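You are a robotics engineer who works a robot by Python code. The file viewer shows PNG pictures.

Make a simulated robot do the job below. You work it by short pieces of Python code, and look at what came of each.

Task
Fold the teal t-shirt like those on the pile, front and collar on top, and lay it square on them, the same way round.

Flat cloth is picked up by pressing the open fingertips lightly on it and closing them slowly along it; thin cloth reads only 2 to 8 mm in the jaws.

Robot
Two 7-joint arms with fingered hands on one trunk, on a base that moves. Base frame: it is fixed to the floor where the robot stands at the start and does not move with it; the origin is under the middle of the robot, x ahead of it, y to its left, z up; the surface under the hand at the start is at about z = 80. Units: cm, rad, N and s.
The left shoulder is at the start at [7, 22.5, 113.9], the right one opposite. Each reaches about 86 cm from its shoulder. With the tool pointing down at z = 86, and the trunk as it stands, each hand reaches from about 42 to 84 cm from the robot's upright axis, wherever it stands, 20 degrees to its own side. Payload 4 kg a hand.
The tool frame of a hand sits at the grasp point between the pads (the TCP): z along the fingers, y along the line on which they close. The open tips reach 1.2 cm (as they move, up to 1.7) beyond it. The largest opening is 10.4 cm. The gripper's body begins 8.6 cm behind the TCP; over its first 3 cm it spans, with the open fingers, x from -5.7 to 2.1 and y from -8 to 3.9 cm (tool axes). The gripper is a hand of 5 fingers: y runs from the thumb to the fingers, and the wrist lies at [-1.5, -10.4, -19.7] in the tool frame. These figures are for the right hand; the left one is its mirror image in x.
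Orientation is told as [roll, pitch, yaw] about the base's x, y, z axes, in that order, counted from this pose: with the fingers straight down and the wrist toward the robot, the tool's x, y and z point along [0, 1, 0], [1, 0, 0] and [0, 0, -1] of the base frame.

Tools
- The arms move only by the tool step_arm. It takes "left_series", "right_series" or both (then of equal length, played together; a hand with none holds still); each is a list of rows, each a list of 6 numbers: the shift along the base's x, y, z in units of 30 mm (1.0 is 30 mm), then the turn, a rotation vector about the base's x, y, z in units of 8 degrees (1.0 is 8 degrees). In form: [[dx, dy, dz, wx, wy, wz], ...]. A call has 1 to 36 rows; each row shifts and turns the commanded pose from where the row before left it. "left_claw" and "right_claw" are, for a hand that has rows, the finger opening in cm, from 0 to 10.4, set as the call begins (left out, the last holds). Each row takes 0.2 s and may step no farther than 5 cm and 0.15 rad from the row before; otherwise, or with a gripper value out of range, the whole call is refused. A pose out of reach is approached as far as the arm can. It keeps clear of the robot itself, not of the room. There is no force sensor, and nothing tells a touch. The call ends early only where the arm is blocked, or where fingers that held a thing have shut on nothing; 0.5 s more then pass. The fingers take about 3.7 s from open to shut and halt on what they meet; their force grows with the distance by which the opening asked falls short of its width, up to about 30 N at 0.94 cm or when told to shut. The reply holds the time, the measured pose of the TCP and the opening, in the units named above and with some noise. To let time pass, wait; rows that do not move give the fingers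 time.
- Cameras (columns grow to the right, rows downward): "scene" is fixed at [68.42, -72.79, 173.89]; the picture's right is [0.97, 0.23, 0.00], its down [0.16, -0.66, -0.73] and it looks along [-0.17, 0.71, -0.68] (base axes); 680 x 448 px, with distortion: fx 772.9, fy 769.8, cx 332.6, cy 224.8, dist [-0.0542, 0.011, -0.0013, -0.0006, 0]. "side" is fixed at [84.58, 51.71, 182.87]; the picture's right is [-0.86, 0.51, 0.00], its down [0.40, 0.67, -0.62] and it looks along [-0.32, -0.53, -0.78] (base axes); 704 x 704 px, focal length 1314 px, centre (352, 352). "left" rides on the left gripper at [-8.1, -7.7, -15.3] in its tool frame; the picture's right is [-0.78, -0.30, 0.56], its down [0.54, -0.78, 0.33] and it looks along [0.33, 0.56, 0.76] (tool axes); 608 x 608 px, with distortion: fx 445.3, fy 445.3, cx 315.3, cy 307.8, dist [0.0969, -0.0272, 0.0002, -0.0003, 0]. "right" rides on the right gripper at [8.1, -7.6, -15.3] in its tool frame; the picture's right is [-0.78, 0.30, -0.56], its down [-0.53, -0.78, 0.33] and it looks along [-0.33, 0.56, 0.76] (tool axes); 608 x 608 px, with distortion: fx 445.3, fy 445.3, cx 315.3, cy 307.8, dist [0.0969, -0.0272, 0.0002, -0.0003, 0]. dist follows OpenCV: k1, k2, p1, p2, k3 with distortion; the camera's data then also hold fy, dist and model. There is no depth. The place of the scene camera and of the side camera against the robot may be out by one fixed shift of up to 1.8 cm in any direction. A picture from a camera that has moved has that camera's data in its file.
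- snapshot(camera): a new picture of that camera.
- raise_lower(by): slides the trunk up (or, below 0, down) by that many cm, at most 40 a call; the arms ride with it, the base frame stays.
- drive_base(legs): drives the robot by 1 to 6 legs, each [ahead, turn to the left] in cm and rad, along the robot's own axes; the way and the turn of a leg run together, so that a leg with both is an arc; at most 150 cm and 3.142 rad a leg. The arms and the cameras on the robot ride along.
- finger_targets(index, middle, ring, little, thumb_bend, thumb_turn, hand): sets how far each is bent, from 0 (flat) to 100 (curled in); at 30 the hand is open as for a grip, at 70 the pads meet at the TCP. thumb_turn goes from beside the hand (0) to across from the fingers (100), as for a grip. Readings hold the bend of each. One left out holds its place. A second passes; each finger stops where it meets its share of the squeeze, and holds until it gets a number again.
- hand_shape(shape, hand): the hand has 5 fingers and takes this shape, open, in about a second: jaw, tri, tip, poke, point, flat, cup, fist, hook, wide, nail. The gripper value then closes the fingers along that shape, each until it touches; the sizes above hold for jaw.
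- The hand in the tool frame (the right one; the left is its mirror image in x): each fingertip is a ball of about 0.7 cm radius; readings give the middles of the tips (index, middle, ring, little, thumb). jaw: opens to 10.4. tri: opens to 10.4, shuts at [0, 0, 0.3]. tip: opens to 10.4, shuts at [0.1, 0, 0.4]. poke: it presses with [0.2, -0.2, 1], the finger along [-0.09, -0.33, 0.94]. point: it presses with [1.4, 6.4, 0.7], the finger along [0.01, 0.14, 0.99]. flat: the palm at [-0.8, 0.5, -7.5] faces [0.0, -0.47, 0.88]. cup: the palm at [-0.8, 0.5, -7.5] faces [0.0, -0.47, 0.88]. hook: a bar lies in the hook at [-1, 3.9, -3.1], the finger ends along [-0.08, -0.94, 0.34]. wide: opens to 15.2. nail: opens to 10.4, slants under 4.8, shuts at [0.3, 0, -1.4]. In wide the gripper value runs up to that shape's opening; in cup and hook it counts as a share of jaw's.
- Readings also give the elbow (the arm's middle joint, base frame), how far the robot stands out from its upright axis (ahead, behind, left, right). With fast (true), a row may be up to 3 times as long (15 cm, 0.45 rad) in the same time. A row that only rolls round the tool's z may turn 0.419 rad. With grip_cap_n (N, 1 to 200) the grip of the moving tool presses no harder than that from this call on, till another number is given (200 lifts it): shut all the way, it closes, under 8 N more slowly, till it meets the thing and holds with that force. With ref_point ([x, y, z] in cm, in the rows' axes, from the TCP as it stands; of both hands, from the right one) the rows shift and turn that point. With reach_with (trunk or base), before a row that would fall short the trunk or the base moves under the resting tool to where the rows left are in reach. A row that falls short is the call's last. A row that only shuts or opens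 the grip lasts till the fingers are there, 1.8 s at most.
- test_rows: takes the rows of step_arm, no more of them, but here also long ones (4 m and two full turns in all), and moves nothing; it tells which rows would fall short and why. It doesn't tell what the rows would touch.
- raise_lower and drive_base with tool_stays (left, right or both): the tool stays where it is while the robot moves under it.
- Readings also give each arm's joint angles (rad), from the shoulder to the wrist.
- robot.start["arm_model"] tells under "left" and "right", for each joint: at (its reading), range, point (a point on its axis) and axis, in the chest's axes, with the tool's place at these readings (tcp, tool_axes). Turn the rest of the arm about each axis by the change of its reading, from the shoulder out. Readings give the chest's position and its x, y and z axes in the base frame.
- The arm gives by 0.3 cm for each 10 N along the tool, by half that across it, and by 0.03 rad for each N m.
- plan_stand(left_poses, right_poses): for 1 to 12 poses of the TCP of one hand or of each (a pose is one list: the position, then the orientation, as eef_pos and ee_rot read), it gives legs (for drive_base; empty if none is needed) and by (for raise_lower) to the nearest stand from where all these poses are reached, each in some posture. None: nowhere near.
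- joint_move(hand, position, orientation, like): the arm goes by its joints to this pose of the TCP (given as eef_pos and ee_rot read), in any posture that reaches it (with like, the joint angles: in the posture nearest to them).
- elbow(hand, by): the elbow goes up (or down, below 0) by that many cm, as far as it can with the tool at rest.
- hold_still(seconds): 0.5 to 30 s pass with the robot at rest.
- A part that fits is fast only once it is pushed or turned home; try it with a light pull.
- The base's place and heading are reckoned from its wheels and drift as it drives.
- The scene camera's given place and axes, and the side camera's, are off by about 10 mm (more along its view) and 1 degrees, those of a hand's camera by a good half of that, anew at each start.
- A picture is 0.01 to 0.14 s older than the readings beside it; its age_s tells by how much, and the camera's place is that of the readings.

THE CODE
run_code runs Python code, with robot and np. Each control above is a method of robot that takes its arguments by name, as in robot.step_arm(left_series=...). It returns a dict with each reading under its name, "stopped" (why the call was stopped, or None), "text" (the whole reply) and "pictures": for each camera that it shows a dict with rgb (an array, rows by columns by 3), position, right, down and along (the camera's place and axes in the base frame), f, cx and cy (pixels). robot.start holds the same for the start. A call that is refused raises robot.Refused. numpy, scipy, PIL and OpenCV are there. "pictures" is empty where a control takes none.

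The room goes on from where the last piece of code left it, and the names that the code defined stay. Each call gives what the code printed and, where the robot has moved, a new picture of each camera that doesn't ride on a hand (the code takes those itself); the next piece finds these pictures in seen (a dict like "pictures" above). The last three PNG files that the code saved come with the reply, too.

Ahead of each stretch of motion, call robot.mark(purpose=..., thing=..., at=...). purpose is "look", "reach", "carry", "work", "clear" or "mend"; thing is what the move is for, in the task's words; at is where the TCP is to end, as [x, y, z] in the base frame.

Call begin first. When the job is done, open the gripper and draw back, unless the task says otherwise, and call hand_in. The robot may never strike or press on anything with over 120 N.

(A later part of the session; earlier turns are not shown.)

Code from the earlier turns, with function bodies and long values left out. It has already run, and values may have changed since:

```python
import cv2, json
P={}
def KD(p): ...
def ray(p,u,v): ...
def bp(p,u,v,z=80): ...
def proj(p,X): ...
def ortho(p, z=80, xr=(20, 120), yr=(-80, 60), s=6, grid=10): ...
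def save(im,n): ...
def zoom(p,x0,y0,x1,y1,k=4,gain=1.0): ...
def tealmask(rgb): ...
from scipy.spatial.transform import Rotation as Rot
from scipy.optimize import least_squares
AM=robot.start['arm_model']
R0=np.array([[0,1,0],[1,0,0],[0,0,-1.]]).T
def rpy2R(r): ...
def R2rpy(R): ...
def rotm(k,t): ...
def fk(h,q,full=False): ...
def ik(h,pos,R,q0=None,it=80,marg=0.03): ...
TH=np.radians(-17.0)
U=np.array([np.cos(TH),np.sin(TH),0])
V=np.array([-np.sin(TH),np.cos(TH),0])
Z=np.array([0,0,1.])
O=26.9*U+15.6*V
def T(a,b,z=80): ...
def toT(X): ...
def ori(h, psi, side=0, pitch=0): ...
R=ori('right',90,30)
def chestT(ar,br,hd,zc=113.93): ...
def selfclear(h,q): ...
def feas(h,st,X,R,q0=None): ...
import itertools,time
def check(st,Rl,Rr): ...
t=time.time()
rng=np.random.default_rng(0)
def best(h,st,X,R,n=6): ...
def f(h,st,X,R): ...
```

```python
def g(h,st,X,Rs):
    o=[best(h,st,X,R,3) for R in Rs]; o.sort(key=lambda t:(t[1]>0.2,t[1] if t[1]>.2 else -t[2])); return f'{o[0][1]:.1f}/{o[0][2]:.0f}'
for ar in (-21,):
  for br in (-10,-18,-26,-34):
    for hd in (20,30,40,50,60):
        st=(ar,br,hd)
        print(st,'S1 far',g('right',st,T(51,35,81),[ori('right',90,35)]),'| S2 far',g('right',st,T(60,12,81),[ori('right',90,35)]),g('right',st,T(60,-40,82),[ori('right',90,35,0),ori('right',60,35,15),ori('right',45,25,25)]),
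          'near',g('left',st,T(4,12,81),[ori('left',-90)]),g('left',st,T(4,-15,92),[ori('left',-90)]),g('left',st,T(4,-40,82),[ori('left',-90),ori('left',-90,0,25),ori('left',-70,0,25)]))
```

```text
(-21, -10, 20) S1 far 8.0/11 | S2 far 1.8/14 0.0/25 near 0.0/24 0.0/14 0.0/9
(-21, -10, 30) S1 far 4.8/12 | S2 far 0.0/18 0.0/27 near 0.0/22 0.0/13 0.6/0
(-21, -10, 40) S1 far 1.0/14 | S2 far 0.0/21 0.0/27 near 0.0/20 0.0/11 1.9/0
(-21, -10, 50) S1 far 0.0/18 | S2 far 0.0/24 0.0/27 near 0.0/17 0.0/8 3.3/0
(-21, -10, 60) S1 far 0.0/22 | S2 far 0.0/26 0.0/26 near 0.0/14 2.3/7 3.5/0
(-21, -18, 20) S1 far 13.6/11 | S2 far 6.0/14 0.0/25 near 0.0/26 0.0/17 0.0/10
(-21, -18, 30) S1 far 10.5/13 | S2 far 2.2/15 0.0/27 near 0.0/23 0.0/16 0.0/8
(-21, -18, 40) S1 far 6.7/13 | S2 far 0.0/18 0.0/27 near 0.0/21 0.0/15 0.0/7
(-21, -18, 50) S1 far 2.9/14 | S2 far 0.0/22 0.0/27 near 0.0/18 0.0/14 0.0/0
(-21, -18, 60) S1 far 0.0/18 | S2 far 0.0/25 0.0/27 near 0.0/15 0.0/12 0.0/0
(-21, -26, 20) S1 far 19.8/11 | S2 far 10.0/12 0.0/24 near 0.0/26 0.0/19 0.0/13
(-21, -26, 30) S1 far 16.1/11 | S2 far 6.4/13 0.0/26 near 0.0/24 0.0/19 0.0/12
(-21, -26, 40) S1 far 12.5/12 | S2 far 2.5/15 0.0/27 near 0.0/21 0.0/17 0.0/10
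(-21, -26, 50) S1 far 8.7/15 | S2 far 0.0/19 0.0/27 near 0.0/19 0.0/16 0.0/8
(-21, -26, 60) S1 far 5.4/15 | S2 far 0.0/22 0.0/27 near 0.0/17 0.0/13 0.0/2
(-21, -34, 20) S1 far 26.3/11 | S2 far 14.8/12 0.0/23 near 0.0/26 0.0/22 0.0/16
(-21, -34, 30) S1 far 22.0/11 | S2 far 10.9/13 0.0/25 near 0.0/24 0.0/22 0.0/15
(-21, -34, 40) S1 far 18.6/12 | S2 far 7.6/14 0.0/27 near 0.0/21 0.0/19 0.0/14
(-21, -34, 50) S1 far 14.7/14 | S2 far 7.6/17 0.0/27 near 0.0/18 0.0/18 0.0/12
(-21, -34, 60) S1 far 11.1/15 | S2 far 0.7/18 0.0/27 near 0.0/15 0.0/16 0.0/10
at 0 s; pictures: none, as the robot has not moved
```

```python
p=P['scene']
for nm,(u,v) in {'front left low':(113,170),'front left mid':(112,125),'plate TL':(29,125),'plate TR':(73,76),'plate BR':(99,140),'plate BL':(59,191),'torso bottom':(12,248),'col':(60,318),'col2':(88,394),'col3':(33,352),'col4':(62,420),'col5':(5,390)}.items():
    C,d=ray(p,u,v); C=C+np.array([0,-3.5,0])
    print(nm,[ (C+d*(y-C[1])/d[1]).round(0).tolist() for y in (-14,-7,0,7,14)])
def handcam(h,X,R):
    s=1 if h=='right' else -1
    p0=P[h]; r0=robot.start; R_s=rpy2R(r0[h+'_ee_rot']); X_s=np.array(r0[h+'_eef_pos'])
    q=dict(p0); M=R@R_s.T
    q['position']=X+M@(p0['position']-X_s)
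    for k in ('right','down','along'): q[k]=M@p0[k]
    return q
pile=[T(a,b,85) for a,b in ((20,-69),(56,-69),(56,-99),(20,-99))]
for X,rpy in [((45,-50,122),(0,0,-1.3)),((48,-55,125),(0,0.3,-1.2)),((45,-55,125),(-0.3,0.3,-0.9)),((42,-52,125),(0,0.25,-1.45)),((50,-50,128),(0,0.25,-1.6))]:
    R=rpy2R(rpy); X=np.array(X,float)
    print(X,rpy,proj(handcam('right',X,R),pile).round(0).tolist(),f('right',(-26.9,-15.6,17),X,R))
```

```text
front left low [[27.0, -14.0, 117.0], [23.0, -7.0, 111.0], [18.0, 0.0, 104.0], [13.0, 7.0, 98.0], [9.0, 14.0, 92.0]]
front left mid [[28.0, -14.0, 124.0], [24.0, -7.0, 118.0], [20.0, 0.0, 113.0], [15.0, 7.0, 107.0], [11.0, 14.0, 101.0]]
plate TL [[18.0, -14.0, 122.0], [12.0, -7.0, 116.0], [6.0, 0.0, 110.0], [1.0, 7.0, 105.0], [-5.0, 14.0, 99.0]]
plate TR [[25.0, -14.0, 130.0], [20.0, -7.0, 125.0], [15.0, 0.0, 120.0], [11.0, 7.0, 115.0], [6.0, 14.0, 110.0]]
plate BR [[26.0, -14.0, 121.0], [22.0, -7.0, 116.0], [17.0, 0.0, 110.0], [12.0, 7.0, 104.0], [7.0, 14.0, 98.0]]
plate BL [[19.0, -14.0, 112.0], [13.0, -7.0, 105.0], [8.0, 0.0, 98.0], [2.0, 7.0, 92.0], [-3.0, 14.0, 85.0]]
torso bottom [[8.0, -14.0, 100.0], [2.0, -7.0, 92.0], [-5.0, 0.0, 83.0], [-12.0, 7.0, 75.0], [-18.0, 14.0, 67.0]]
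col [[12.0, -14.0, 86.0], [6.0, -7.0, 76.0], [-1.0, 0.0, 66.0], [-7.0, 7.0, 57.0], [-13.0, 14.0, 47.0]]
col2 [[12.0, -14.0, 67.0], [6.0, -7.0, 54.0], [-1.0, 0.0, 42.0], [-7.0, 7.0, 30.0], [-13.0, 14.0, 18.0]]
col3 [[4.0, -14.0, 76.0], [-3.0, -7.0, 65.0], [-10.0, 0.0, 53.0], [-17.0, 7.0, 42.0], [-24.0, 14.0, 31.0]]
col4 [[4.0, -14.0, 56.0], [-3.0, -7.0, 43.0], [-10.0, 0.0, 29.0], [-17.0, 7.0, 16.0], [-25.0, 14.0, 3.0]]
col5 [[-5.0, -14.0, 62.0], [-13.0, -7.0, 49.0], [-22.0, -0.0, 37.0], [-30.0, 7.0, 24.0], [-38.0, 14.0, 11.0]]
[ 45. -50. 122.] (0, 0, -1.3) [[295.0, 449.0], [159.0, 209.0], [313.0, 172.0], [415.0, 350.0]] 0.0/24
[ 48. -55. 125.] (0, 0.3, -1.2) [[313.0, 427.0], [222.0, 176.0], [394.0, 139.0], [462.0, 347.0]] 0.0/23
[ 45. -55. 125.] (-0.3, 0.3, -0.9) [[192.0, 412.0], [216.0, 131.0], [375.0, 187.0], [355.0, 395.0]] 0.0/23
[ 42. -52. 125.] (0, 0.25, -1.45) [[295.0, 359.0], [136.0, 123.0], [309.0, 53.0], [423.0, 253.0]] 0.3/23
[ 50. -50. 128.] (0, 0.25, -1.6) [[331.0, 355.0], [160.0, 162.0], [302.0, 62.0], [430.0, 238.0]] 0.0/20
at 0 s; pictures: none, as the robot has not moved
```

```python
from scipy.optimize import minimize
X0=np.array(robot.start['right_eef_pos'])
def cost(x):
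    X=x[:3]; R=Rot.from_rotvec(x[3:]).as_matrix()@R0
    uv=proj(handcam('right',X,R),pile+[T(38,-99,85)])
    c=np.linalg.norm(X-X0)/5+np.linalg.norm(x[3:])/0.15*0.8
    for u,v in uv:
        pen=max(0,40-u)+max(0,40-v)+max(0,v-560)+max(0,u-560)+min(max(0,u-300),max(0,v-190))+min(max(0,u-210),max(0,v-450))
        c+=pen*0.1
    c+=max(0,X[2]-132)+max(0,108-X[2])
    return c
res=[]
for x0 in ([45,-50,122,0,0,-1.3],[45,-55,125,-.3,.3,-.9],[40,-60,125,-.3,.5,-.5]):
    r=minimize(cost,x0,method='Nelder-Mead',options=dict(maxiter=3000,xatol=.01,fatol=.01)); x=r.x
    R=Rot.from_rotvec(x[3:]).as_matrix()@R0
    print(r.fun,x.round(2),proj(handcam('right',x[:3],R),pile).round(0).tolist(),f('right',(-26.9,-15.6,17),x[:3],R))
```

```text
12.926091191967695 [ 35.89 -23.83 125.51   0.    -0.    -1.49] [[299.0, 255.0], [155.0, 69.0], [274.0, 40.0], [383.0, 190.0]] 2.1/16
7.3737969430147565 [ 4.027e+01 -2.391e+01  1.080e+02 -7.500e-01  6.000e-02 -8.400e-01] [[232.0, 391.0], [228.0, 161.0], [286.0, 227.0], [293.0, 391.0]] 0.0/14
10.419186655030995 [ 21.58 -39.2  113.18  -0.71   0.22  -0.51] [[180.0, 273.0], [270.0, 53.0], [324.0, 190.0], [272.0, 355.0]] 3.6/14
at 0 s; pictures: none, as the robot has not moved
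```

```python
from scipy.spatial.transform import Slerp
from scipy.interpolate import PchipInterpolator
last=dict(robot.start)
def cur(h): return np.array(last[h+'_eef_pos'],float), rpy2R(last[h+'_ee_rot'])
def rows_from(poses,start):
    X,R=start; rows=[]
    for Xn,Rn in poses:
        rows.append([*((Xn-X)/3.0),*(Rot.from_matrix(Rn@R.T).as_rotvec()/np.radians(8))]); X,R=Xn,Rn
    return [[float(v) for v in r] for r in rows]
def path(start,way,n,ease=True,ts=None):
    # smooth path through waypoints [(X,R),...] in n rows
    W=[start]+list(way)
    if ts is None:
        d=[max(np.linalg.norm(W[i+1][0]-W[i][0])/5,np.linalg.norm(Rot.from_matrix(W[i+1][1]@W[i][1].T).as_rotvec())/0.15,1e-3) for i in range(len(W)-1)]
        ts=np.r_[0,np.cumsum(d)]
    ts=np.array(ts,float); ts=ts/ts[-1]
    s=np.arange(1,n+1)/n
    if ease: s=0.55*s+0.45*(1-np.cos(np.pi*s))/2
    s=np.clip(s,0,1)
    Pp=PchipInterpolator(ts,np.array([w[0] for w in W]))(s)
    Rr=Slerp(ts,Rot.from_matrix([w[1] for w in W]))(s).as_matrix()
    return list(zip(Pp,Rr))
def maxstep(rows):
    a=np.array(rows); return round(np.linalg.norm(a[:,:3],axis=1).max()*3,2), round(np.linalg.norm(a[:,3:],axis=1).max()*np.radians(8),3)
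def show(r):
    global last
    last.update({k:v for k,v in r.items() if k!='pictures'})
    print('stopped',r['stopped'],'clock',r['clock'],'base',r['robot x, y, heading'],'chest z',r['chest position'][2])
    for h in ('left','right'):
        print(h,'T',toT(r[h+'_eef_pos']).round(2),'rot',r[h+'_ee_rot'],'gap',r[h+'_finger_gap'],'elbow',r[h+'_elbow'])
def snap(c):
    r=robot.snapshot(camera=c); return r['pictures'][c]
for X,rpy in [((44,-45,120),(-0.35,0.1,-1.15)),((44,-48,120),(-0.3,0.15,-1.3)),((44,-45,120),(-0.1,-0.1,-1.35)),((44,-45,120),(0,-0.1,-1.45)),((42,-48,120),(0.2,-0.1,-1.45))]:
    R=rpy2R(rpy); X=np.array(X,float)
    print(X,rpy,proj(handcam('right',X,R),pile).round(0).tolist(),f('right',(-26.9,-15.6,17),X,R))
for X,rv in [((44,-45,120),(-0.35,0.15,-1.15)),((42,-45,120),(-0.4,0.2,-1.1)),((42,-42,120),(-0.35,0.2,-1.2))]:
    R=Rot.from_rotvec(rv).as_matrix()@R0; X=np.array(X,float)
    print(X,rv,proj(handcam('right',X,R),pile).round(0).tolist(),f('right',(-26.9,-15.6,17),X,R))
```

```text
[ 44. -45. 120.] (-0.35, 0.1, -1.15) [[239.0, 377.0], [184.0, 94.0], [333.0, 125.0], [363.0, 328.0]] 0.0/22
[ 44. -48. 120.] (-0.3, 0.15, -1.3) [[248.0, 359.0], [149.0, 65.0], [322.0, 71.0], [375.0, 289.0]] 0.0/22
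[ 44. -45. 120.] (-0.1, -0.1, -1.35) [[272.0, 418.0], [126.0, 179.0], [274.0, 154.0], [375.0, 327.0]] 0.0/23
[ 44. -45. 120.] (0, -0.1, -1.45) [[294.0, 411.0], [121.0, 194.0], [265.0, 147.0], [388.0, 308.0]] 0.0/23
[ 42. -48. 120.] (0.2, -0.1, -1.45) [[332.0, 442.0], [145.0, 243.0], [286.0, 179.0], [431.0, 323.0]] 0.8/25
[ 44. -45. 120.] (-0.35, 0.15, -1.15) [[209.0, 415.0], [133.0, 135.0], [280.0, 161.0], [328.0, 354.0]] 0.0/22
[ 42. -45. 120.] (-0.4, 0.2, -1.1) [[186.0, 395.0], [129.0, 103.0], [278.0, 148.0], [311.0, 346.0]] 0.1/22
[ 42. -42. 120.] (-0.35, 0.2, -1.2) [[214.0, 367.0], [131.0, 86.0], [279.0, 117.0], [328.0, 313.0]] 0.0/18
at 0 s; pictures: none, as the robot has not moved
```

```python
Xl=np.array([44,-45,120.]); Rl=Rot.from_rotvec((-0.35,0.17,-1.17)).as_matrix()@R0
rows=rows_from(path(cur('right'),[(Xl,Rl)],12),cur('right')); print(maxstep(rows))
t=robot.test_rows(right_series=rows); print(t['text'][:600])
```

```text
(np.float64(2.94), np.float64(0.128))
every row is in reach
right fingertips at the last pose, as now bent (base frame): [[46.7, -50.2, 119.8], [45.2, -50.9, 120.3], [43.8, -51.4, 121.3], [43.0, -51.4, 123.6], [41.7, -39.6, 119.5]]
at 0 s; pictures: scene, side
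```

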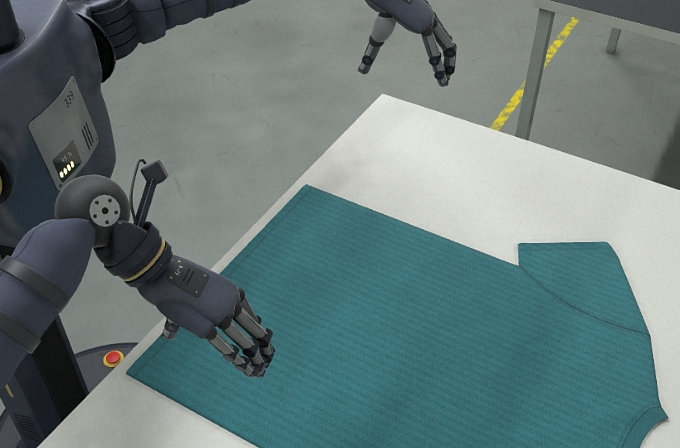

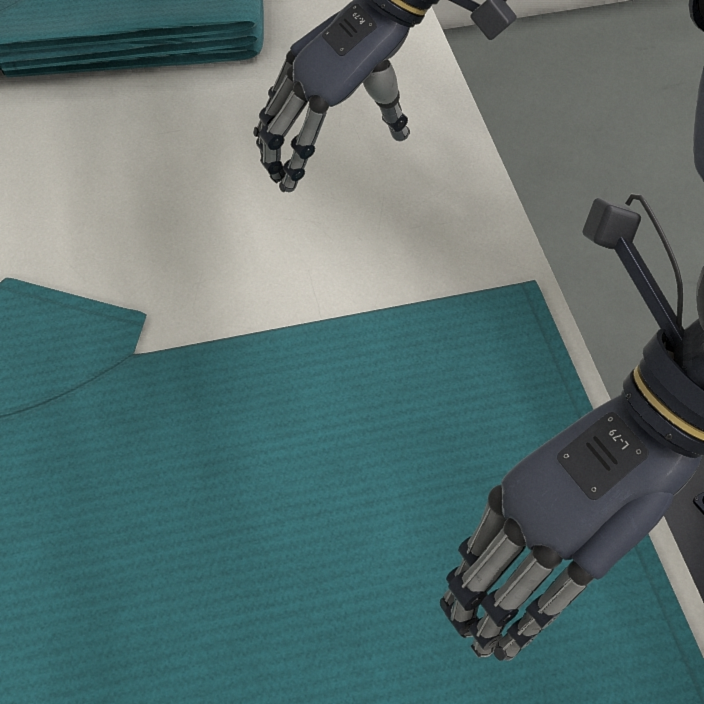

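```python
robot.mark(purpose='look',thing='the pile of folded t-shirts',at=Xl.tolist())
r=robot.step_arm(right_series=rows); show(r)
PL=snap('right'); SL={c:r['pictures'][c] for c in r['pictures']}; rL=r
save(cv2.resize(PL['rgb'],None,fx=1.6,fy=1.6,interpolation=cv2.INTER_CUBIC),'pile.png')
def orthoT(p,z=80,ar=(-10,80),br=(-110,55),s=6,grid=10,gain=1.0):
    H=int((ar[1]-ar[0])*s); W=int((br[1]-br[0])*s)
    A,B=np.meshgrid(ar[1]-(np.arange(H)+.5)/s,br[1]-(np.arange(W)+.5)/s,indexing='ij')
    X=O+A.ravel()[:,None]*U+B.ravel()[:,None]*V+z*Z
    uv=proj(p,X).astype(np.float32)
    im=cv2.remap(np.ascontiguousarray(p['rgb']),uv[:,0].reshape(H,W),uv[:,1].reshape(H,W),cv2.INTER_CUBIC)
    im=np.clip(im*float(gain),0,255).astype(np.uint8)
    if grid:
        ov=im.copy()
        for x in range(int(np.ceil(ar[0]/grid))*grid,int(ar[1])+1,grid):
            r_=int((ar[1]-x)*s); cv2.line(ov,(0,r_),(W,r_),(255,255,0),1)
            for I in (im,ov): cv2.putText(I,str(x),(2,r_-2),0,.4,(255,0,0),1)
        for y in range(int(np.ceil(br[0]/grid))*grid,int(br[1])+1,grid):
            c=int((br[1]-y)*s); cv2.line(ov,(c,0),(c,H),(255,255,0),1)
            for I in (im,ov): cv2.putText(I,str(y),(c+2,12),0,.4,(255,0,0),1)
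        im=cv2.addWeighted(im,.75,ov,.25,0)
    return im
save(orthoT(PL,85,(5,70),(-115,-55),12,5,1.3),'o_pile.png')
```

```text
stopped None clock 2.9 base [0.18, 0.06, -0.002] chest z 113.89
left T [ 19.33  22.09 111.6 ] rot [0.0, 0.0, 0.0] gap 10.37 elbow [29.9, 46.3, 115.5]
right T [ 28.36 -45.78 120.02] rot [-0.361, -0.047, -1.176] gap 10.37 elbow [17.3, -46.3, 134.4]
at 3 s; pictures: scene, side, pile.png, o_pile.png
```

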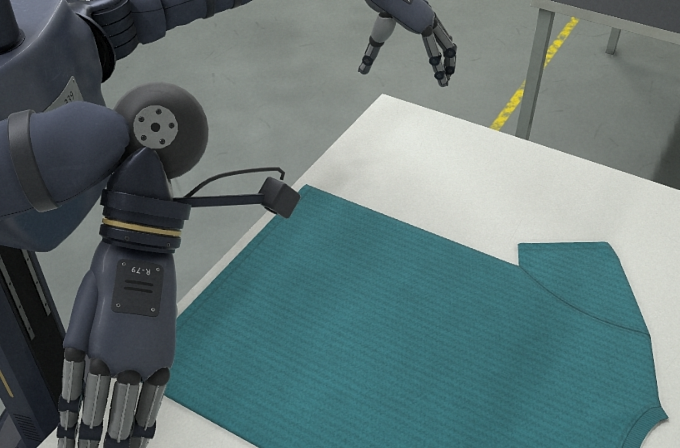

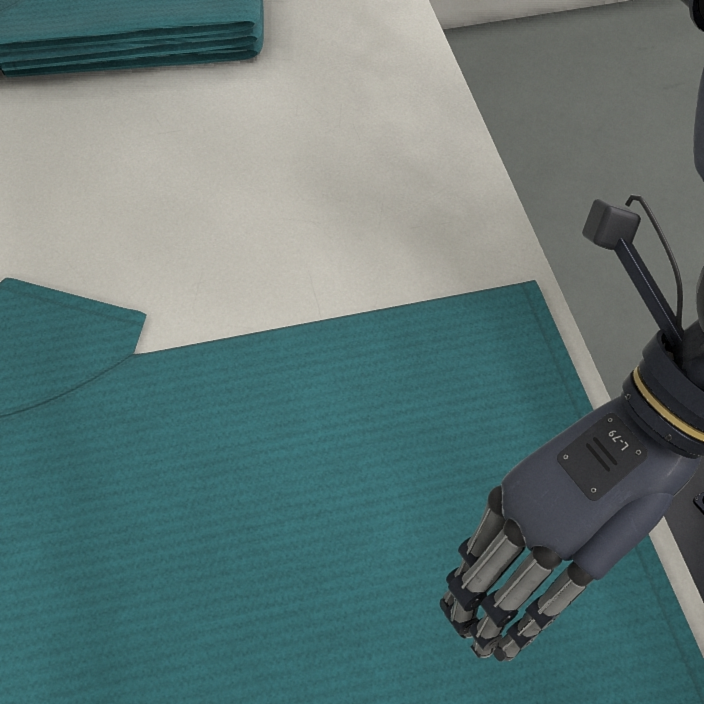

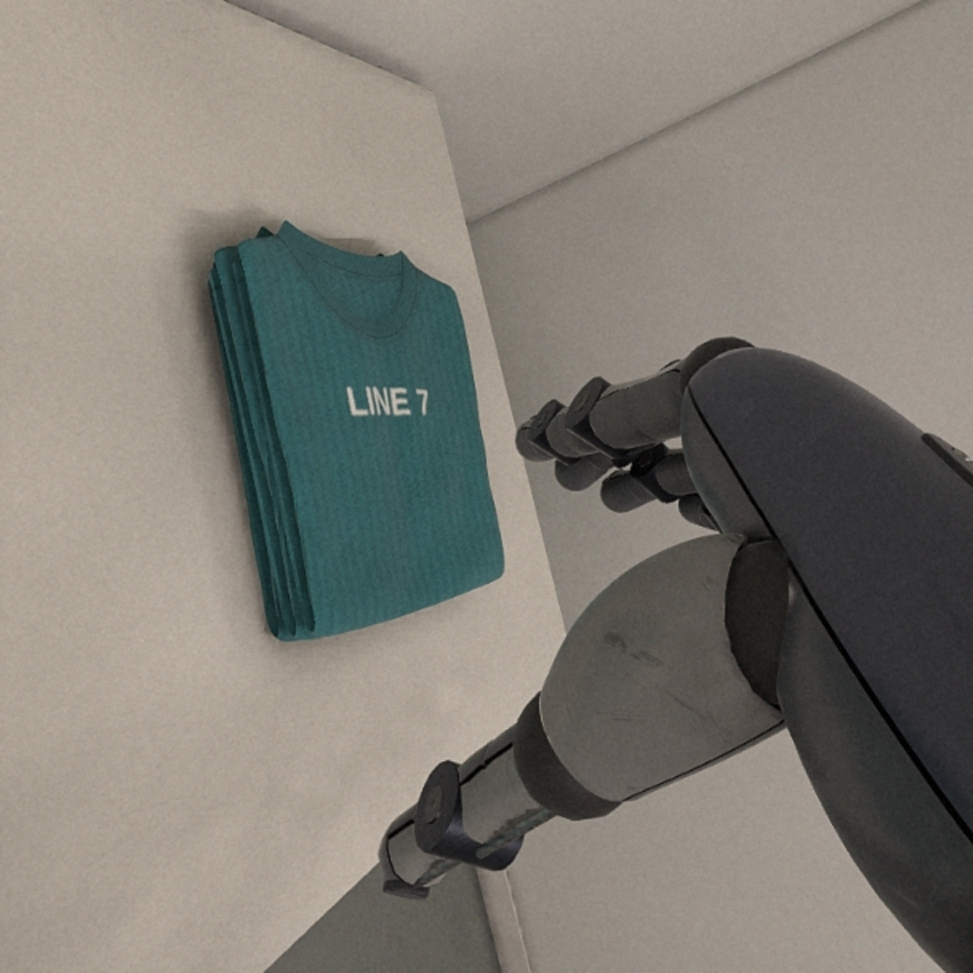

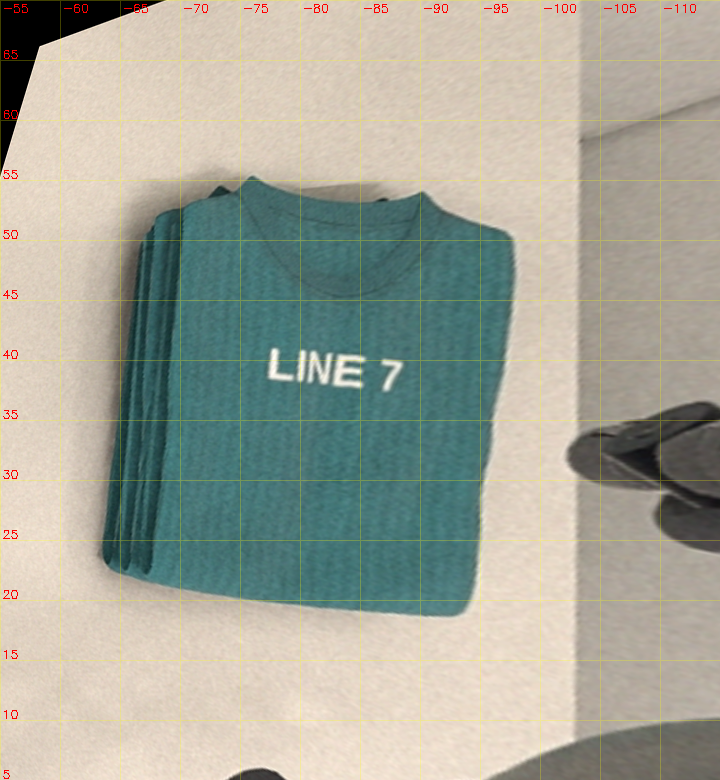

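```python
def tips(r,h):
    return np.array(r[h+'_eef_pos'])+np.array(r[h+'_fingertips'])@rpy2R(r[h+'_ee_rot']).T
def crop(p,cx,cy,w=40,k=6,marks=(),gain=1.6):
    x0=int(np.clip(cx-w,0,p['rgb'].shape[1]-2*w)); y0=int(np.clip(cy-w,0,p['rgb'].shape[0]-2*w))
    im=zoom(p,x0,y0,x0+2*w,y0+2*w,k,gain).copy()
    for (u,v,rad) in marks:
        cv2.circle(im,(int((u+.5-x0)*k),int((v+.5-y0)*k)),max(2,int(rad*k)),(255,0,0),1)
    cv2.putText(im,f'{x0},{y0} k{k}',(3,14),0,.5,(255,0,0),1)
    return im
def tipmarks(p,Ts):
    uv=proj(p,Ts); d=np.linalg.norm(Ts-p['position'],axis=1)
    return [(u,v,0.7*p['f']/dd) for (u,v),dd in zip(uv,d)]
s0=robot.start; ims=[]
for c,h,i in [('scene','left',4),('scene','left',0),('scene','right',4),('scene','right',1),('side','right',4),('side','right',0),('side','left',1)]:
    m=tipmarks(P[c],tips(s0,h)); ims.append(crop(P[c],m[i][0],m[i][1],36,5,m)); print(c,h,np.round(m,1).tolist())
ims.append(np.zeros_like(ims[0]))
save(np.vstack([np.hstack(ims[:4]),np.hstack(ims[4:])]),'z1.png')
ims=[]
for c,i in [('left',4),('left',0),('right',4),('right',0)]:
    m=tipmarks(P[c],tips(s0,c)); ims.append(crop(P[c],m[i][0],m[i][1],45,4,m)); print(c,np.round(m,1).tolist())
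save(np.hstack(ims),'z2.png')
```

```text
scene left [[434.5, 98.4, 4.8], [436.9, 92.5, 4.7], [439.8, 84.2, 4.6], [439.8, 67.5, 4.6], [356.0, 85.4, 4.7]]
scene left [[434.5, 98.4, 4.8], [436.9, 92.5, 4.7], [439.8, 84.2, 4.6], [439.8, 67.5, 4.6], [356.0, 85.4, 4.7]]
scene right [[258.1, 371.5, 6.0], [255.1, 385.1, 6.0], [248.7, 394.9, 6.1], [243.0, 395.3, 6.3], [161.6, 355.6, 5.8]]
scene right [[258.1, 371.5, 6.0], [255.1, 385.1, 6.0], [248.7, 394.9, 6.1], [243.0, 395.3, 6.3], [161.6, 355.6, 5.8]]
side right [[273.9, 189.9, 7.9], [262.7, 180.1, 7.8], [255.3, 164.9, 7.7], [246.7, 139.1, 7.8], [383.7, 140.1, 7.6]]
side right [[273.9, 189.9, 7.9], [262.7, 180.1, 7.8], [255.3, 164.9, 7.7], [246.7, 139.1, 7.8], [383.7, 140.1, 7.6]]
side left [[433.5, 599.9, 11.4], [447.8, 624.3, 11.4], [461.7, 644.7, 11.6], [484.1, 647.8, 11.9], [595.1, 521.5, 10.8]]
left [[293.9, 280.6, 14.3], [267.9, 298.9, 13.8], [237.7, 311.5, 13.4], [189.6, 321.5, 13.8], [371.5, 548.1, 17.8]]
left [[293.9, 280.6, 14.3], [267.9, 298.9, 13.8], [237.7, 311.5, 13.4], [189.6, 321.5, 13.8], [371.5, 548.1, 17.8]]
right [[341.1, 283.7, 14.3], [366.1, 301.7, 13.7], [394.6, 319.7, 13.5], [443.8, 323.3, 13.8], [262.6, 549.0, 17.8]]
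right [[341.1, 283.7, 14.3], [366.1, 301.7, 13.7], [394.6, 319.7, 13.5], [443.8, 323.3, 13.8], [262.6, 549.0, 17.8]]
at 3 s; pictures: z1.png, z2.png
```

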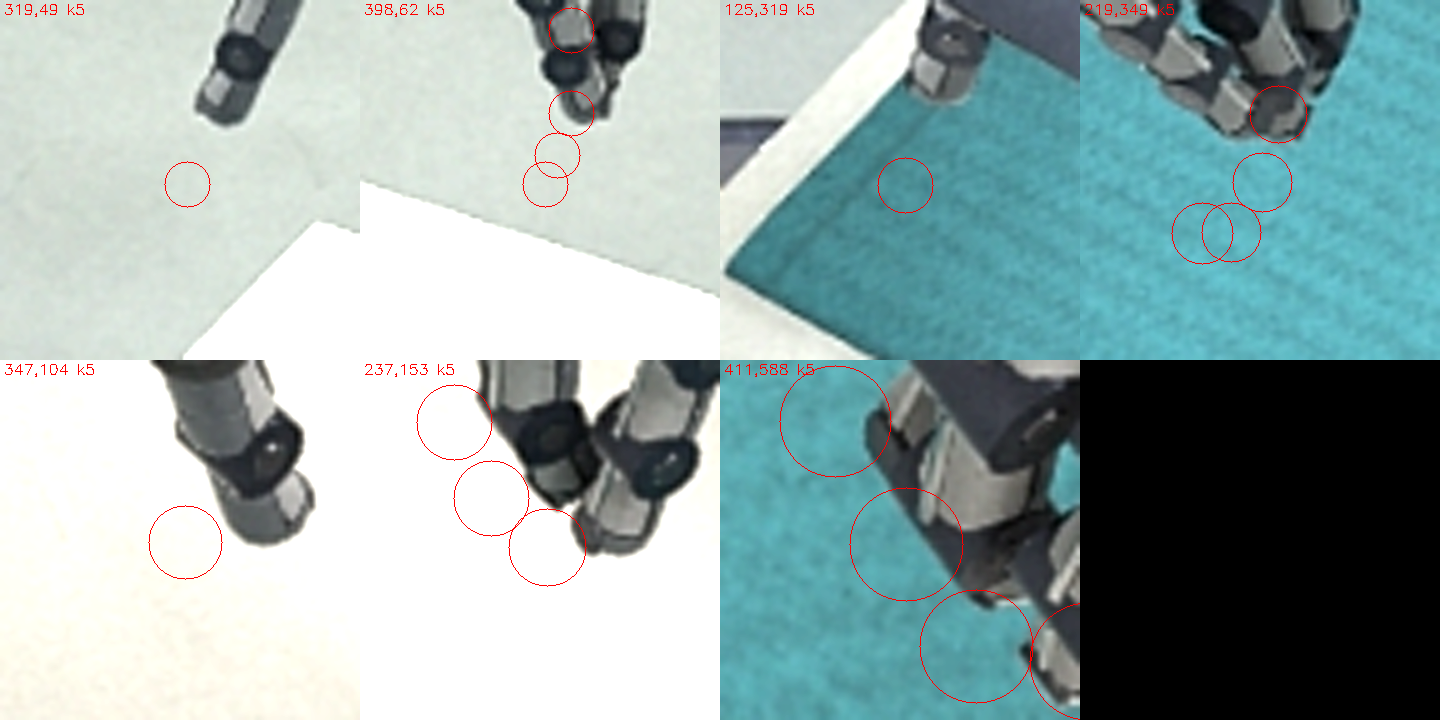

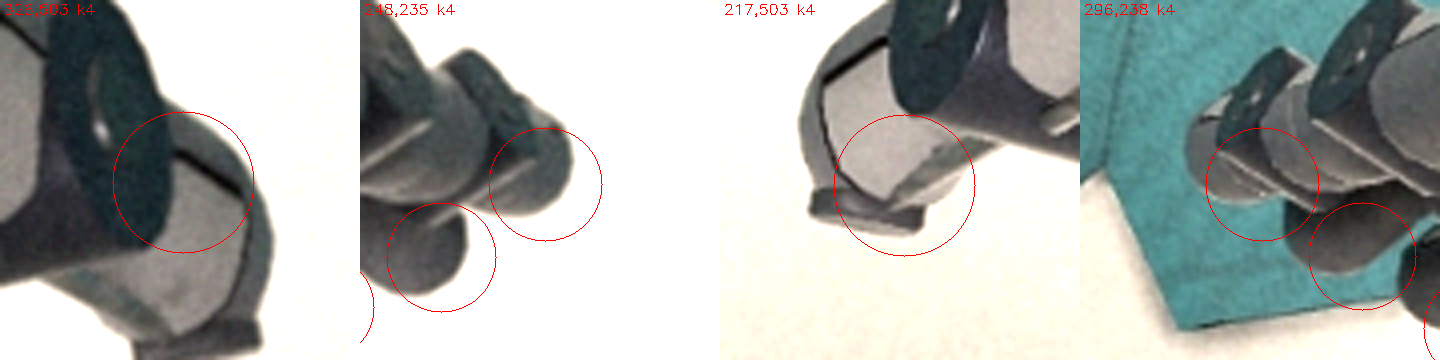

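```python
def corr(p,x):
    # x: shift (camera axes, cm), turn (camera axes, rad)
    q=dict(p); Rc=np.array([p['right'],p['down'],p['along']],float).T
    uu,_,vt=np.linalg.svd(Rc); Rc=uu@vt
    q['position']=np.array(p['position'])+Rc@x[:3]
    Rn=Rc@Rot.from_rotvec(x[3:]).as_matrix()
    q['right'],q['down'],q['along']=Rn.T
    return q
def bps(p,uv,z):
    K,D,R,C=KD(p)
    n=cv2.undistortPoints(np.array(uv,float).reshape(-1,1,2),K,D)[:,0]
    d=np.c_[n,np.ones(len(n))]@R
    return C+d*((z-C[2])/d[:,2])[:,None]
def edgepts(p,A,B,n=14,w=4,trim=0.1):
    # subpixel edge along the projected line between two pixels (undistorted straight)
    g=cv2.GaussianBlur(p['rgb'][...,0].astype(np.float32),(0,0),0.7)
    XA,XB=bp(p,*A),bp(p,*B); out=[]
    d=np.array(B,float)-A; nrm=np.array([-d[1],d[0]])/np.linalg.norm(d)
    for t in np.linspace(trim,1-trim,n):
        c=proj(p,XA+(XB-XA)*t)[0]; s=np.arange(-w,w+.01,.25)
        pts=(c+s[:,None]*nrm).astype(np.float32)
        if pts.min()<1 or pts[:,0].max()>g.shape[1]-2 or pts[:,1].max()>g.shape[0]-2: continue
        v=cv2.remap(g,pts[:,0][None],pts[:,1][None],cv2.INTER_LINEAR)[0]
        gr=np.abs(np.gradient(v)); gr=np.where(gr>0.5*gr.max(),gr,0)
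        out.append(c+nrm*(s*gr).sum()/gr.sum())
    return np.array(out)
# lines: name -> observations (camera, picture, pixelA, pixelB)
LN={'Lside':[('scene',P['scene'],(307,185),(517,265)),('left',P['left'],(510,607),(434,264))],
    'Rside':[('scene',P['scene'],(128,375),(258,447)),('side',P['side'],(536,280),(135,354)),('right',P['right'],(0,589),(301,280))],
    'hem':[('scene',P['scene'],(306,185),(222,271)),('scene',P['scene'],(160,336),(127,372)),('side',P['side'],(536,281),(591,408)),('side',P['side'],(650,538),(703,657))],
    'LslvHem':[('scene',P['scene'],(519,243),(607,242)),('left',P['left'],(332,223),(398,286))],
    'Lsh':[('scene',P['scene'],(650,335),(659,400)),('left',P['left'],(432,106),(522,27))],
    'LslvTop':[('scene',P['scene'],(620,262),(648,330)),('left',P['left'],(347,201),(428,110))],
    'RslvHem':[('side',P['side'],(146,314),(8,278)),('right',P['right'],(321,320),(373,312))],
    'RslvBot':[('side',P['side'],(146,315),(134,353)),('right',P['right'],(321,320),(302,281))],
    'front':[('scene',P['scene'],(381,95),(215,266)),('scene',P['scene'],(150,332),(40,446)),('side',SL['side'],(430,2),(590,360)),('right',PL,(167,606),(235,542))],
    'left':[('scene',P['scene'],(384,95),(679,189)),('left',P['left'],(226,165),(224,260)),('left',P['left'],(221,370),(219,375))][:2],
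    }
OB={k:[(c,p,edgepts(p,np.array(A),np.array(B))) for c,p,A,B in v] for k,v in LN.items()}
TP=[('scene',P['scene'],tips(s0,'left')[4],(363.5,69.1),1),('scene',P['scene'],tips(s0,'left')[0],(442.1,81.5),1),('scene',P['scene'],tips(s0,'right')[4],(168.9,333.7),1.2),('scene',P['scene'],tips(s0,'right')[2],(257.5,371.5),1.5),
    ('side',P['side'],tips(s0,'right')[4],(399.5,132.9),1.5),('side',P['side'],tips(s0,'right')[0],(288.5,183.9),1.5),
    ('left',P['left'],tips(s0,'left')[4],(374.5,568),5),('left',P['left'],tips(s0,'left')[0],(286.3,274.5),4),('left',P['left'],tips(s0,'left')[1],(260.5,294.5),4),
    ('right',P['right'],tips(s0,'right')[4],(254.5,540),5),('right',P['right'],tips(s0,'right')[0],(336.3,275),4),('right',P['right'],tips(s0,'right')[1],(360,292.5),4)]
cams=['scene','side','left','right']
def fitline(X):
    m=X.mean(0); _,_,vt=np.linalg.svd(X-m); d=vt[0]; 
    if d@np.array([1,.6])<0: d=-d
    return m,d
def resid(x,det=False):
    cx={c:x[6*i:6*i+6] for i,c in enumerate(cams)}; zt=x[24]; r=[]; L={}
    for k,v in OB.items():
        z=zt if k in('front','left') else zt+0.2
        X=np.vstack([bps(corr(p,cx[c]),uv,z)[:,:2] for c,p,uv in v]); m,d=fitline(X); L[k]=(m,d)
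        e=(X-m)@np.array([-d[1],d[0]]); r+=list(e/0.3)
        if det: print(k,toT(np.r_[m,80]).round(2),round(np.degrees(np.arctan2(d[1],d[0])),2),e.std().round(2))
    for c,p,X,uv,sg in TP:
        e=(proj(corr(p,cx[c]),X)[0]-uv); r+=list(e/sg)
        if det: print(c,e.round(1))
    r.append(np.dot(L['front'][1],L['left'][1])/0.003)
    for c in cams:
        k=1.5 if c in('scene','side') else 0.5; a=0.017 if c in('scene','side') else 0.01
        r+=list(cx[c][:3]/k)+list(cx[c][3:]/a)
    r.append((zt-80)/0.7)
    return np.array(r)
x0=np.r_[np.zeros(24),80]; sol=least_squares(resid,x0,loss='soft_l1',x_scale=np.r_[np.tile([1,1,1,.01,.01,.01],4),1])
resid(sol.x,True); print(sol.x[:24].reshape(4,6).round(3),sol.x[24], np.sqrt(np.diag(np.linalg.inv(sol.jac.T@sol.jac)))[24])
CX={c:sol.x[6*i:6*i+6] for i,c in enumerate(cams)}; ZT=sol.x[24]
```

```text
Traceback (most recent call last):
  File "code16", line 37, in <module>
    'front':[('scene',P['scene'],(381,95),(215,266)),('scene',P['scene'],(150,332),(40,446)),('side',SL['side'],(430,2),(590,360)),('right',PL,(167,606),(235,542))],
                                                                                                     ~~^^^^^^^^
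KeyError: 'side'
at 3 s; pictures: none, as the robot has not moved
```

```python
SL=dict(seen); print(SL.keys())
if 'side' not in SL: SL={'side':snap('side')}
LN={'Lside':[('scene',P['scene'],(307,185),(517,265)),('left',P['left'],(510,607),(434,264))],
    'Rside':[('scene',P['scene'],(128,375),(258,447)),('side',P['side'],(536,280),(135,354)),('right',P['right'],(0,589),(301,280))],
    'hem':[('scene',P['scene'],(306,185),(222,271)),('scene',P['scene'],(160,336),(127,372)),('side',P['side'],(536,281),(591,408)),('side',P['side'],(650,538),(703,657))],
    'LslvHem':[('scene',P['scene'],(519,243),(607,242)),('left',P['left'],(332,223),(398,286))],
    'Lsh':[('scene',P['scene'],(650,335),(659,400)),('left',P['left'],(432,106),(522,27))],
    'LslvTop':[('scene',P['scene'],(620,262),(648,330)),('left',P['left'],(347,201),(428,110))],
    'RslvHem':[('side',P['side'],(146,314),(8,278)),('right',P['right'],(321,320),(373,312))],
    'RslvBot':[('side',P['side'],(146,315),(134,353)),('right',P['right'],(321,320),(302,281))],
    'front':[('scene',P['scene'],(381,95),(215,266)),('scene',P['scene'],(150,332),(40,446)),('side',SL['side'],(430,2),(590,360)),('right',PL,(167,606),(235,542))],
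    'left':[('scene',P['scene'],(384,95),(679,189)),('left',P['left'],(226,165),(224,260))],
    }
OB={k:[(c,p,edgepts(p,np.array(A),np.array(B))) for c,p,A,B in v] for k,v in LN.items()}
TP=[('scene',P['scene'],tips(s0,'left')[4],(363.5,69.1),1),('scene',P['scene'],tips(s0,'left')[0],(442.1,81.5),1),('scene',P['scene'],tips(s0,'right')[4],(168.9,333.7),1.2),('scene',P['scene'],tips(s0,'right')[2],(257.5,371.5),1.5),
    ('side',P['side'],tips(s0,'right')[4],(399.5,132.9),1.5),('side',P['side'],tips(s0,'right')[0],(288.5,183.9),1.5),
    ('left',P['left'],tips(s0,'left')[4],(374.5,568),5),('left',P['left'],tips(s0,'left')[0],(286.3,274.5),4),('left',P['left'],tips(s0,'left')[1],(260.5,294.5),4),
    ('right',P['right'],tips(s0,'right')[4],(254.5,540),5),('right',P['right'],tips(s0,'right')[0],(336.3,275),4),('right',P['right'],tips(s0,'right')[1],(360,292.5),4)]
cams=['scene','side','left','right']
def fitline(X):
    m=X.mean(0); _,_,vt=np.linalg.svd(X-m); d=vt[0]; 
    if d@np.array([1,.6])<0: d=-d
    return m,d
def resid(x,det=False):
    cx={c:x[6*i:6*i+6] for i,c in enumerate(cams)}; zt=x[24]; r=[]; L={}
    for k,v in OB.items():
        z=zt if k in('front','left') else zt+0.2
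        X=np.vstack([bps(corr(p,cx[c]),uv,z)[:,:2] for c,p,uv in v]); m,d=fitline(X); L[k]=(m,d)
        e=(X-m)@np.array([-d[1],d[0]]); r+=list(e/0.3)
        if det: print(k,toT(np.r_[m,80]).round(2),round(np.degrees(np.arctan2(d[1],d[0])),2),e.std().round(2))
    for c,p,X,uv,sg in TP:
        e=(proj(corr(p,cx[c]),X)[0]-uv); r+=list(e/sg)
        if det: print(c,e.round(1))
    r.append(np.dot(L['front'][1],L['left'][1])/0.003)
    for c in cams:
        k=1.5 if c in('scene','side') else 0.5; a=0.017 if c in('scene','side') else 0.01
        r+=list(cx[c][:3]/k)+list(cx[c][3:]/a)
    r.append((zt-80)/0.7)
    return np.array(r)
x0=np.r_[np.zeros(24),80]; sol=least_squares(resid,x0,loss='soft_l1',x_scale=np.r_[np.tile([1,1,1,.01,.01,.01],4),1])
resid(sol.x,True); print(sol.x[:24].reshape(4,6).round(3),sol.x[24], np.sqrt(np.diag(np.linalg.inv(sol.jac.T@sol.jac)))[24])
CX={c:sol.x[6*i:6*i+6] for i,c in enumerate(cams)}; ZT=sol.x[24]
```

```text
dict_keys(['scene', 'side'])
Lside [22.84 24.61 80.  ] -16.64 0.05
Rside [ 19.48 -25.22  80.  ] -17.08 0.05
hem [ 0.12 -3.57 80.  ] 73.26 0.02
LslvHem [46.14 33.86 80.  ] 15.49 0.05
Lsh [66.37 15.42 80.  ] 93.56 0.02
LslvTop [59.72 28.28 80.  ] 105.64 0.03
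RslvHem [ 44.75 -33.21  80.  ] -49.29 0.04
RslvBot [ 40.67 -27.7   80.  ] 49.65 0.03
front [ -1.8  -27.19  80.  ] 73.22 0.05
left [47.23 58.86 80.  ] -16.77 0.08
scene [ 0.  -0.4]
scene [-0.2  0.2]
scene [ 0.6 -0.7]
scene [-1.   0.1]
side [0.2 0.7]
side [-0.2 -0.2]
left [-4.1 -1.7]
left [2.7 1. ]
left [0.9 0.4]
right [ 1.5 -1.5]
right [-0.7  1.4]
right [0.6 1.9]
[[-7.150e-01  2.488e+00 -2.390e-01 -0.000e+00 -3.000e-03 -5.000e-03]
 [-4.540e-01  1.120e-01  1.669e+00 -2.000e-03 -7.000e-03 -4.000e-03]
 [ 6.000e-02  7.700e-02  1.277e+00 -3.000e-03  6.000e-03 -7.000e-03]
 [ 1.740e-01  9.400e-02 -2.800e-02 -1.200e-02  4.000e-03  0.000e+00]] 80.14682735063369 0.24223035674618038
at 3 s; pictures: none, as the robot has not moved
```

```python
Oold=T(0.12,-0.3,0)
TH=np.radians(-16.8); U=np.array([np.cos(TH),np.sin(TH),0]); V=np.array([-np.sin(TH),np.cos(TH),0]); O=Oold-0.08*V*0
def C_(c,p): return corr(p,CX[c])
def tb(c,p,u,v,z=80.3): return toT(bp(C_(c,p),u,v,z)).round(1)
for c,pts in {'scene':[(126,374),(306,184),(518,265),(519,243),(607,242),(650,335),(668,419)],'side':[(536,280),(134,354),(146,314),(7,277)],'right':[(301,280),(321,320),(370,167),(327,71)],'left':[(433,262),(398,287),(332,223),(433,105),(532,9)]}.items():
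    print(c,[tb(c,P[c],*q)[:2].tolist() for q in pts])
def tri(obs):
    A=np.zeros((3,3));b=np.zeros(3)
    for p,u,v in obs:
        C,d=ray(p,u,v); M=np.eye(3)-np.outer(d,d); A+=M; b+=M@C
    X=np.linalg.solve(A,b); return X,[np.round(proj(p,X)[0]-(u,v),1).tolist() for p,u,v in obs]
for a_,b_ in [((254.5,24),(196.5,395)),((257,38.5),(184.5,397)),((258,53),(173,399))]:
    X,e=tri([(C_('side',SL['side']),*a_),(C_('right',PL),*b_)]); print(toT(X).round(1),e)
save(zoom(PL,120,120,340,420,4,1.7),'z1.png')
save(orthoT(C_('right',PL),85,(10,62),(-105,-58),16,5,1.4),'o_pile.png')
```

```text
scene [[0.4, -24.9], [0.2, 24.8], [41.4, 25.0], [39.7, 30.0], [52.7, 38.0], [64.3, 21.1], [70.3, 7.3]]
side [[0.0, -24.9], [41.4, -25.1], [39.6, -29.9], [52.8, -38.3]]
right [[41.4, -25.3], [39.7, -29.8], [64.1, -21.6], [70.0, -8.2]]
left [[41.3, 25.0], [39.6, 29.6], [52.7, 37.9], [64.0, 21.3], [70.3, 8.1]]
[ 20.7 -67.8  84.3] [[1.2, -0.7], [-0.7, -1.0]]
[ 20.6 -67.5  82.4] [[0.8, -0.4], [-0.5, -0.7]]
[ 20.7 -67.   80.7] [[1.1, -0.6], [-0.6, -0.9]]
at 3 s; pictures: z1.png, o_pile.png
```

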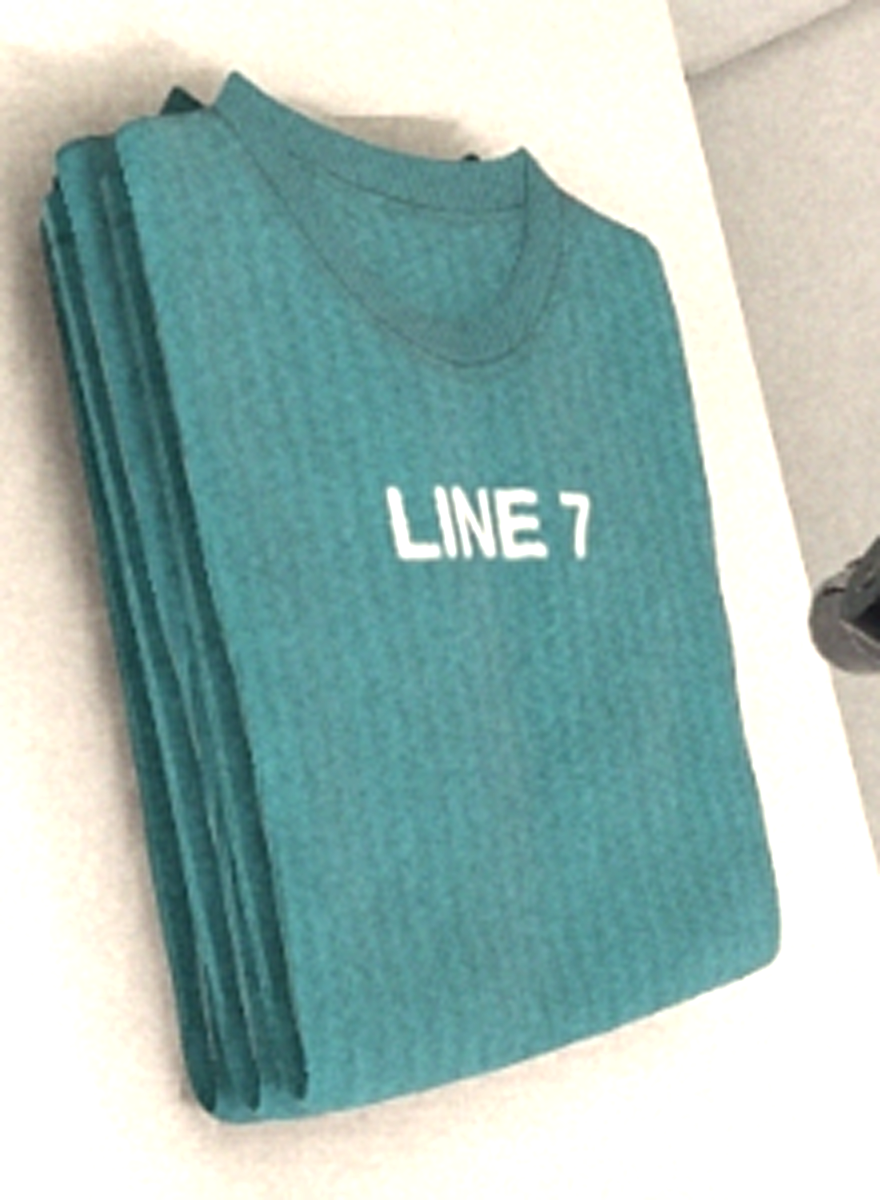

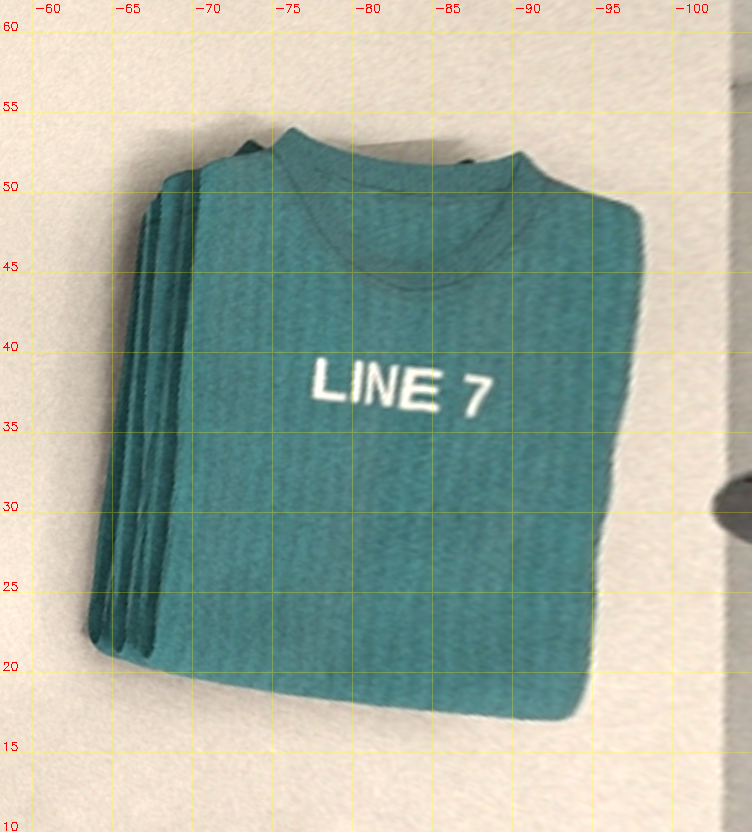

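```python
def to_now(st,X,R):
    C,Rc=chestT(*st); b=last['robot x, y, heading']; Rn=rotm(Z,b[2]); Cn=np.array(last['chest position'])
    return Cn+Rn@Rc.T@(X-C), Rn@Rc.T@R
def ps(h,st,L):
    poses=[]
    for X,R in L:
        Xn,Rn=to_now(st,X,R); poses.append([*map(float,Xn),*map(float,R2rpy(Rn))])
    r=robot.plan_stand(**{h+'_poses':poses}); return r
r=ps('left',(-17,-28,90),[(T(2.5,21.5,81.5),ori('left',90))]); print({k:v for k,v in r.items() if k in('text','legs','by')}, list(r.keys()))
for st in [(-17,-28,90),(-17,-28,80),(-17,-28,70),(-15,-28,90)]:
    for psi,pit in ((90,0),(90,20),(70,0),(70,20)):
        print(st,psi,pit,[f('left',st,T(2.5,b,81.5),ori('left',psi,0,pit)) for b in (22,12,8,4,0)])
```

```text
{'text': 'legs: [[7.5, 0.0]]\nby: 0.0', 'legs': [[7.5, 0.0]], 'by': 0.0} ['stopped', 'text', 'legs', 'by', 'pictures']
(-17, -28, 90) 90 0 ['0.0/13', '0.0/12', '0.0/12', '0.0/9', '0.0/5']
(-17, -28, 90) 90 20 ['0.0/12', '0.0/11', '0.0/7', '0.0/3', '0.0/0']
(-17, -28, 90) 70 0 ['0.0/14', '0.0/13', '0.0/13', '0.0/10', '0.0/6']
(-17, -28, 90) 70 20 ['0.0/14', '0.0/12', '0.0/8', '0.0/4', '0.0/0']
(-17, -28, 80) 90 0 ['0.0/15', '0.0/14', '0.0/13', '0.0/11', '0.0/7']
(-17, -28, 80) 90 20 ['0.0/14', '0.0/13', '0.0/9', '0.0/2', '0.0/0']
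(-17, -28, 80) 70 0 ['0.0/15', '0.0/15', '0.0/14', '0.0/12', '0.0/8']
(-17, -28, 80) 70 20 ['0.0/15', '0.0/14', '0.0/10', '0.0/6', '0.0/2']
(-17, -28, 70) 90 0 ['0.0/17', '0.0/15', '0.0/15', '0.0/13', '0.0/10']
(-17, -28, 70) 90 20 ['0.0/16', '0.0/14', '0.0/11', '0.0/8', '1.6/5']
(-17, -28, 70) 70 0 ['0.0/18', '0.0/17', '0.0/16', '0.0/13', '0.0/10']
(-17, -28, 70) 70 20 ['0.0/17', '0.0/15', '0.0/11', '0.0/7', '0.0/3']
(-15, -28, 90) 90 0 ['0.0/13', '0.0/13', '0.0/12', '0.0/9', '0.0/5']
(-15, -28, 90) 90 20 ['0.0/13', '0.0/10', '0.0/7', '1.1/3', '2.9/1']
(-15, -28, 90) 70 0 ['0.0/13', '0.0/13', '0.0/13', '0.0/10', '0.0/6']
(-15, -28, 90) 70 20 ['0.0/14', '0.0/12', '0.0/8', '0.0/4', '0.0/0']
at 3 s; pictures: scene, side
```

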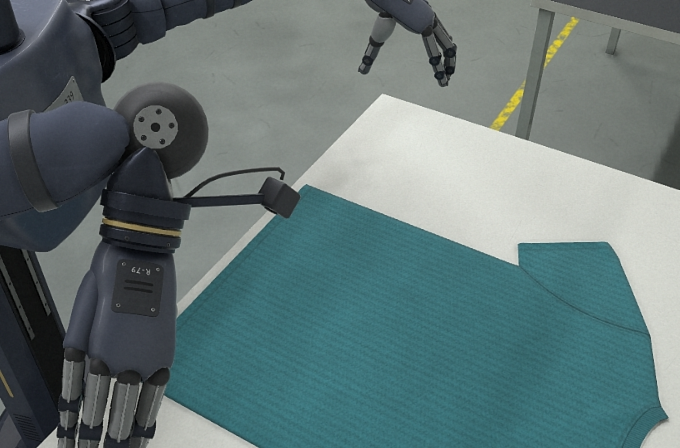

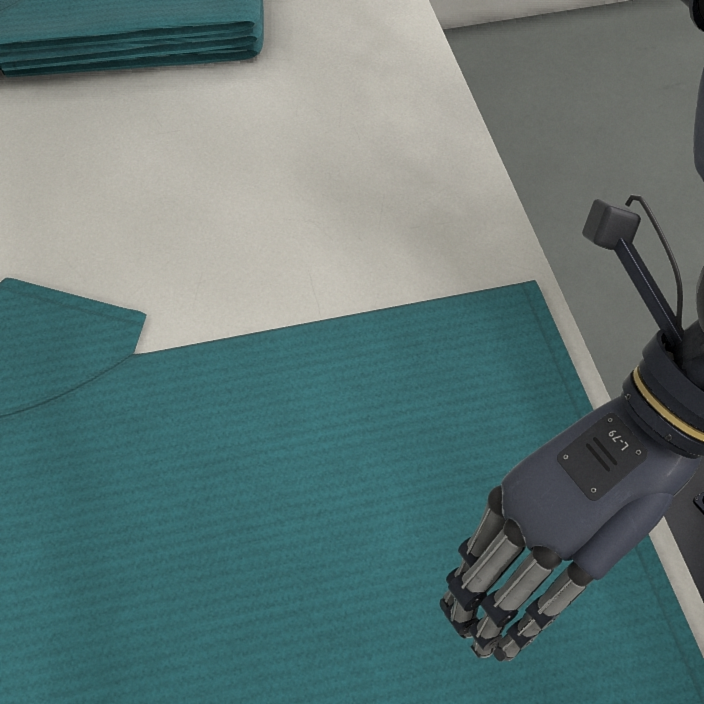

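```python
def tr(h,st,L):
    poses=[to_now(st,X,R) for X,R in L]
    rows=rows_from(poses,cur(h))
    t=robot.test_rows(**{h+'_series':rows})['text']
    return t.split('\n'+h+' fingertips')[0][:420]
for st in [(-17,-28,90),(-17,-22,90),(-17,-22,75),(-17,-28,75),(-14,-25,90)]:
    print(st)
    print('  L',tr('left',st,[(T(2.5,22,92),ori('left',90)),(T(2.5,22,81.3),ori('left',90)),(T(2.5,15,87),ori('left',90,0,8)),(T(2.5,8,82),ori('left',90,0,12))]))
    print('  R',tr('right',st,[(T(49,31,92),ori('right',95,12)),(T(49,31,81.3),ori('right',95,12)),(T(49,14,92),ori('right',90,12,15)),(T(49,-4,82.5),ori('right',85,12,30)),(T(62,11,90),ori('right',90,15)),(T(62,11,81.3),ori('right',90,15)),(T(62,8,90),ori('right',90,15))]))
```

```text
(-17, -28, 90)
  L every row is in reach
  R every row is in reach
(-17, -22, 90)
  L left hand would fall short: row 4 (row 4: the arm would meet the robot's body; short by 5.4 cm and 0.035 rad; the last pose is in reach with the trunk moved by -50.0 cm; with reach_with the robot looks for a place from which the rows are in reach)
  R every row is in reach
(-17, -22, 75)
  L every row is in reach
  R every row is in reach
(-17, -28, 75)
  L every row is in reach
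  R every row is in reach
(-14, -25, 90)
  L every row is in reach
  R every row is in reach
at 3 s; pictures: scene, side
```

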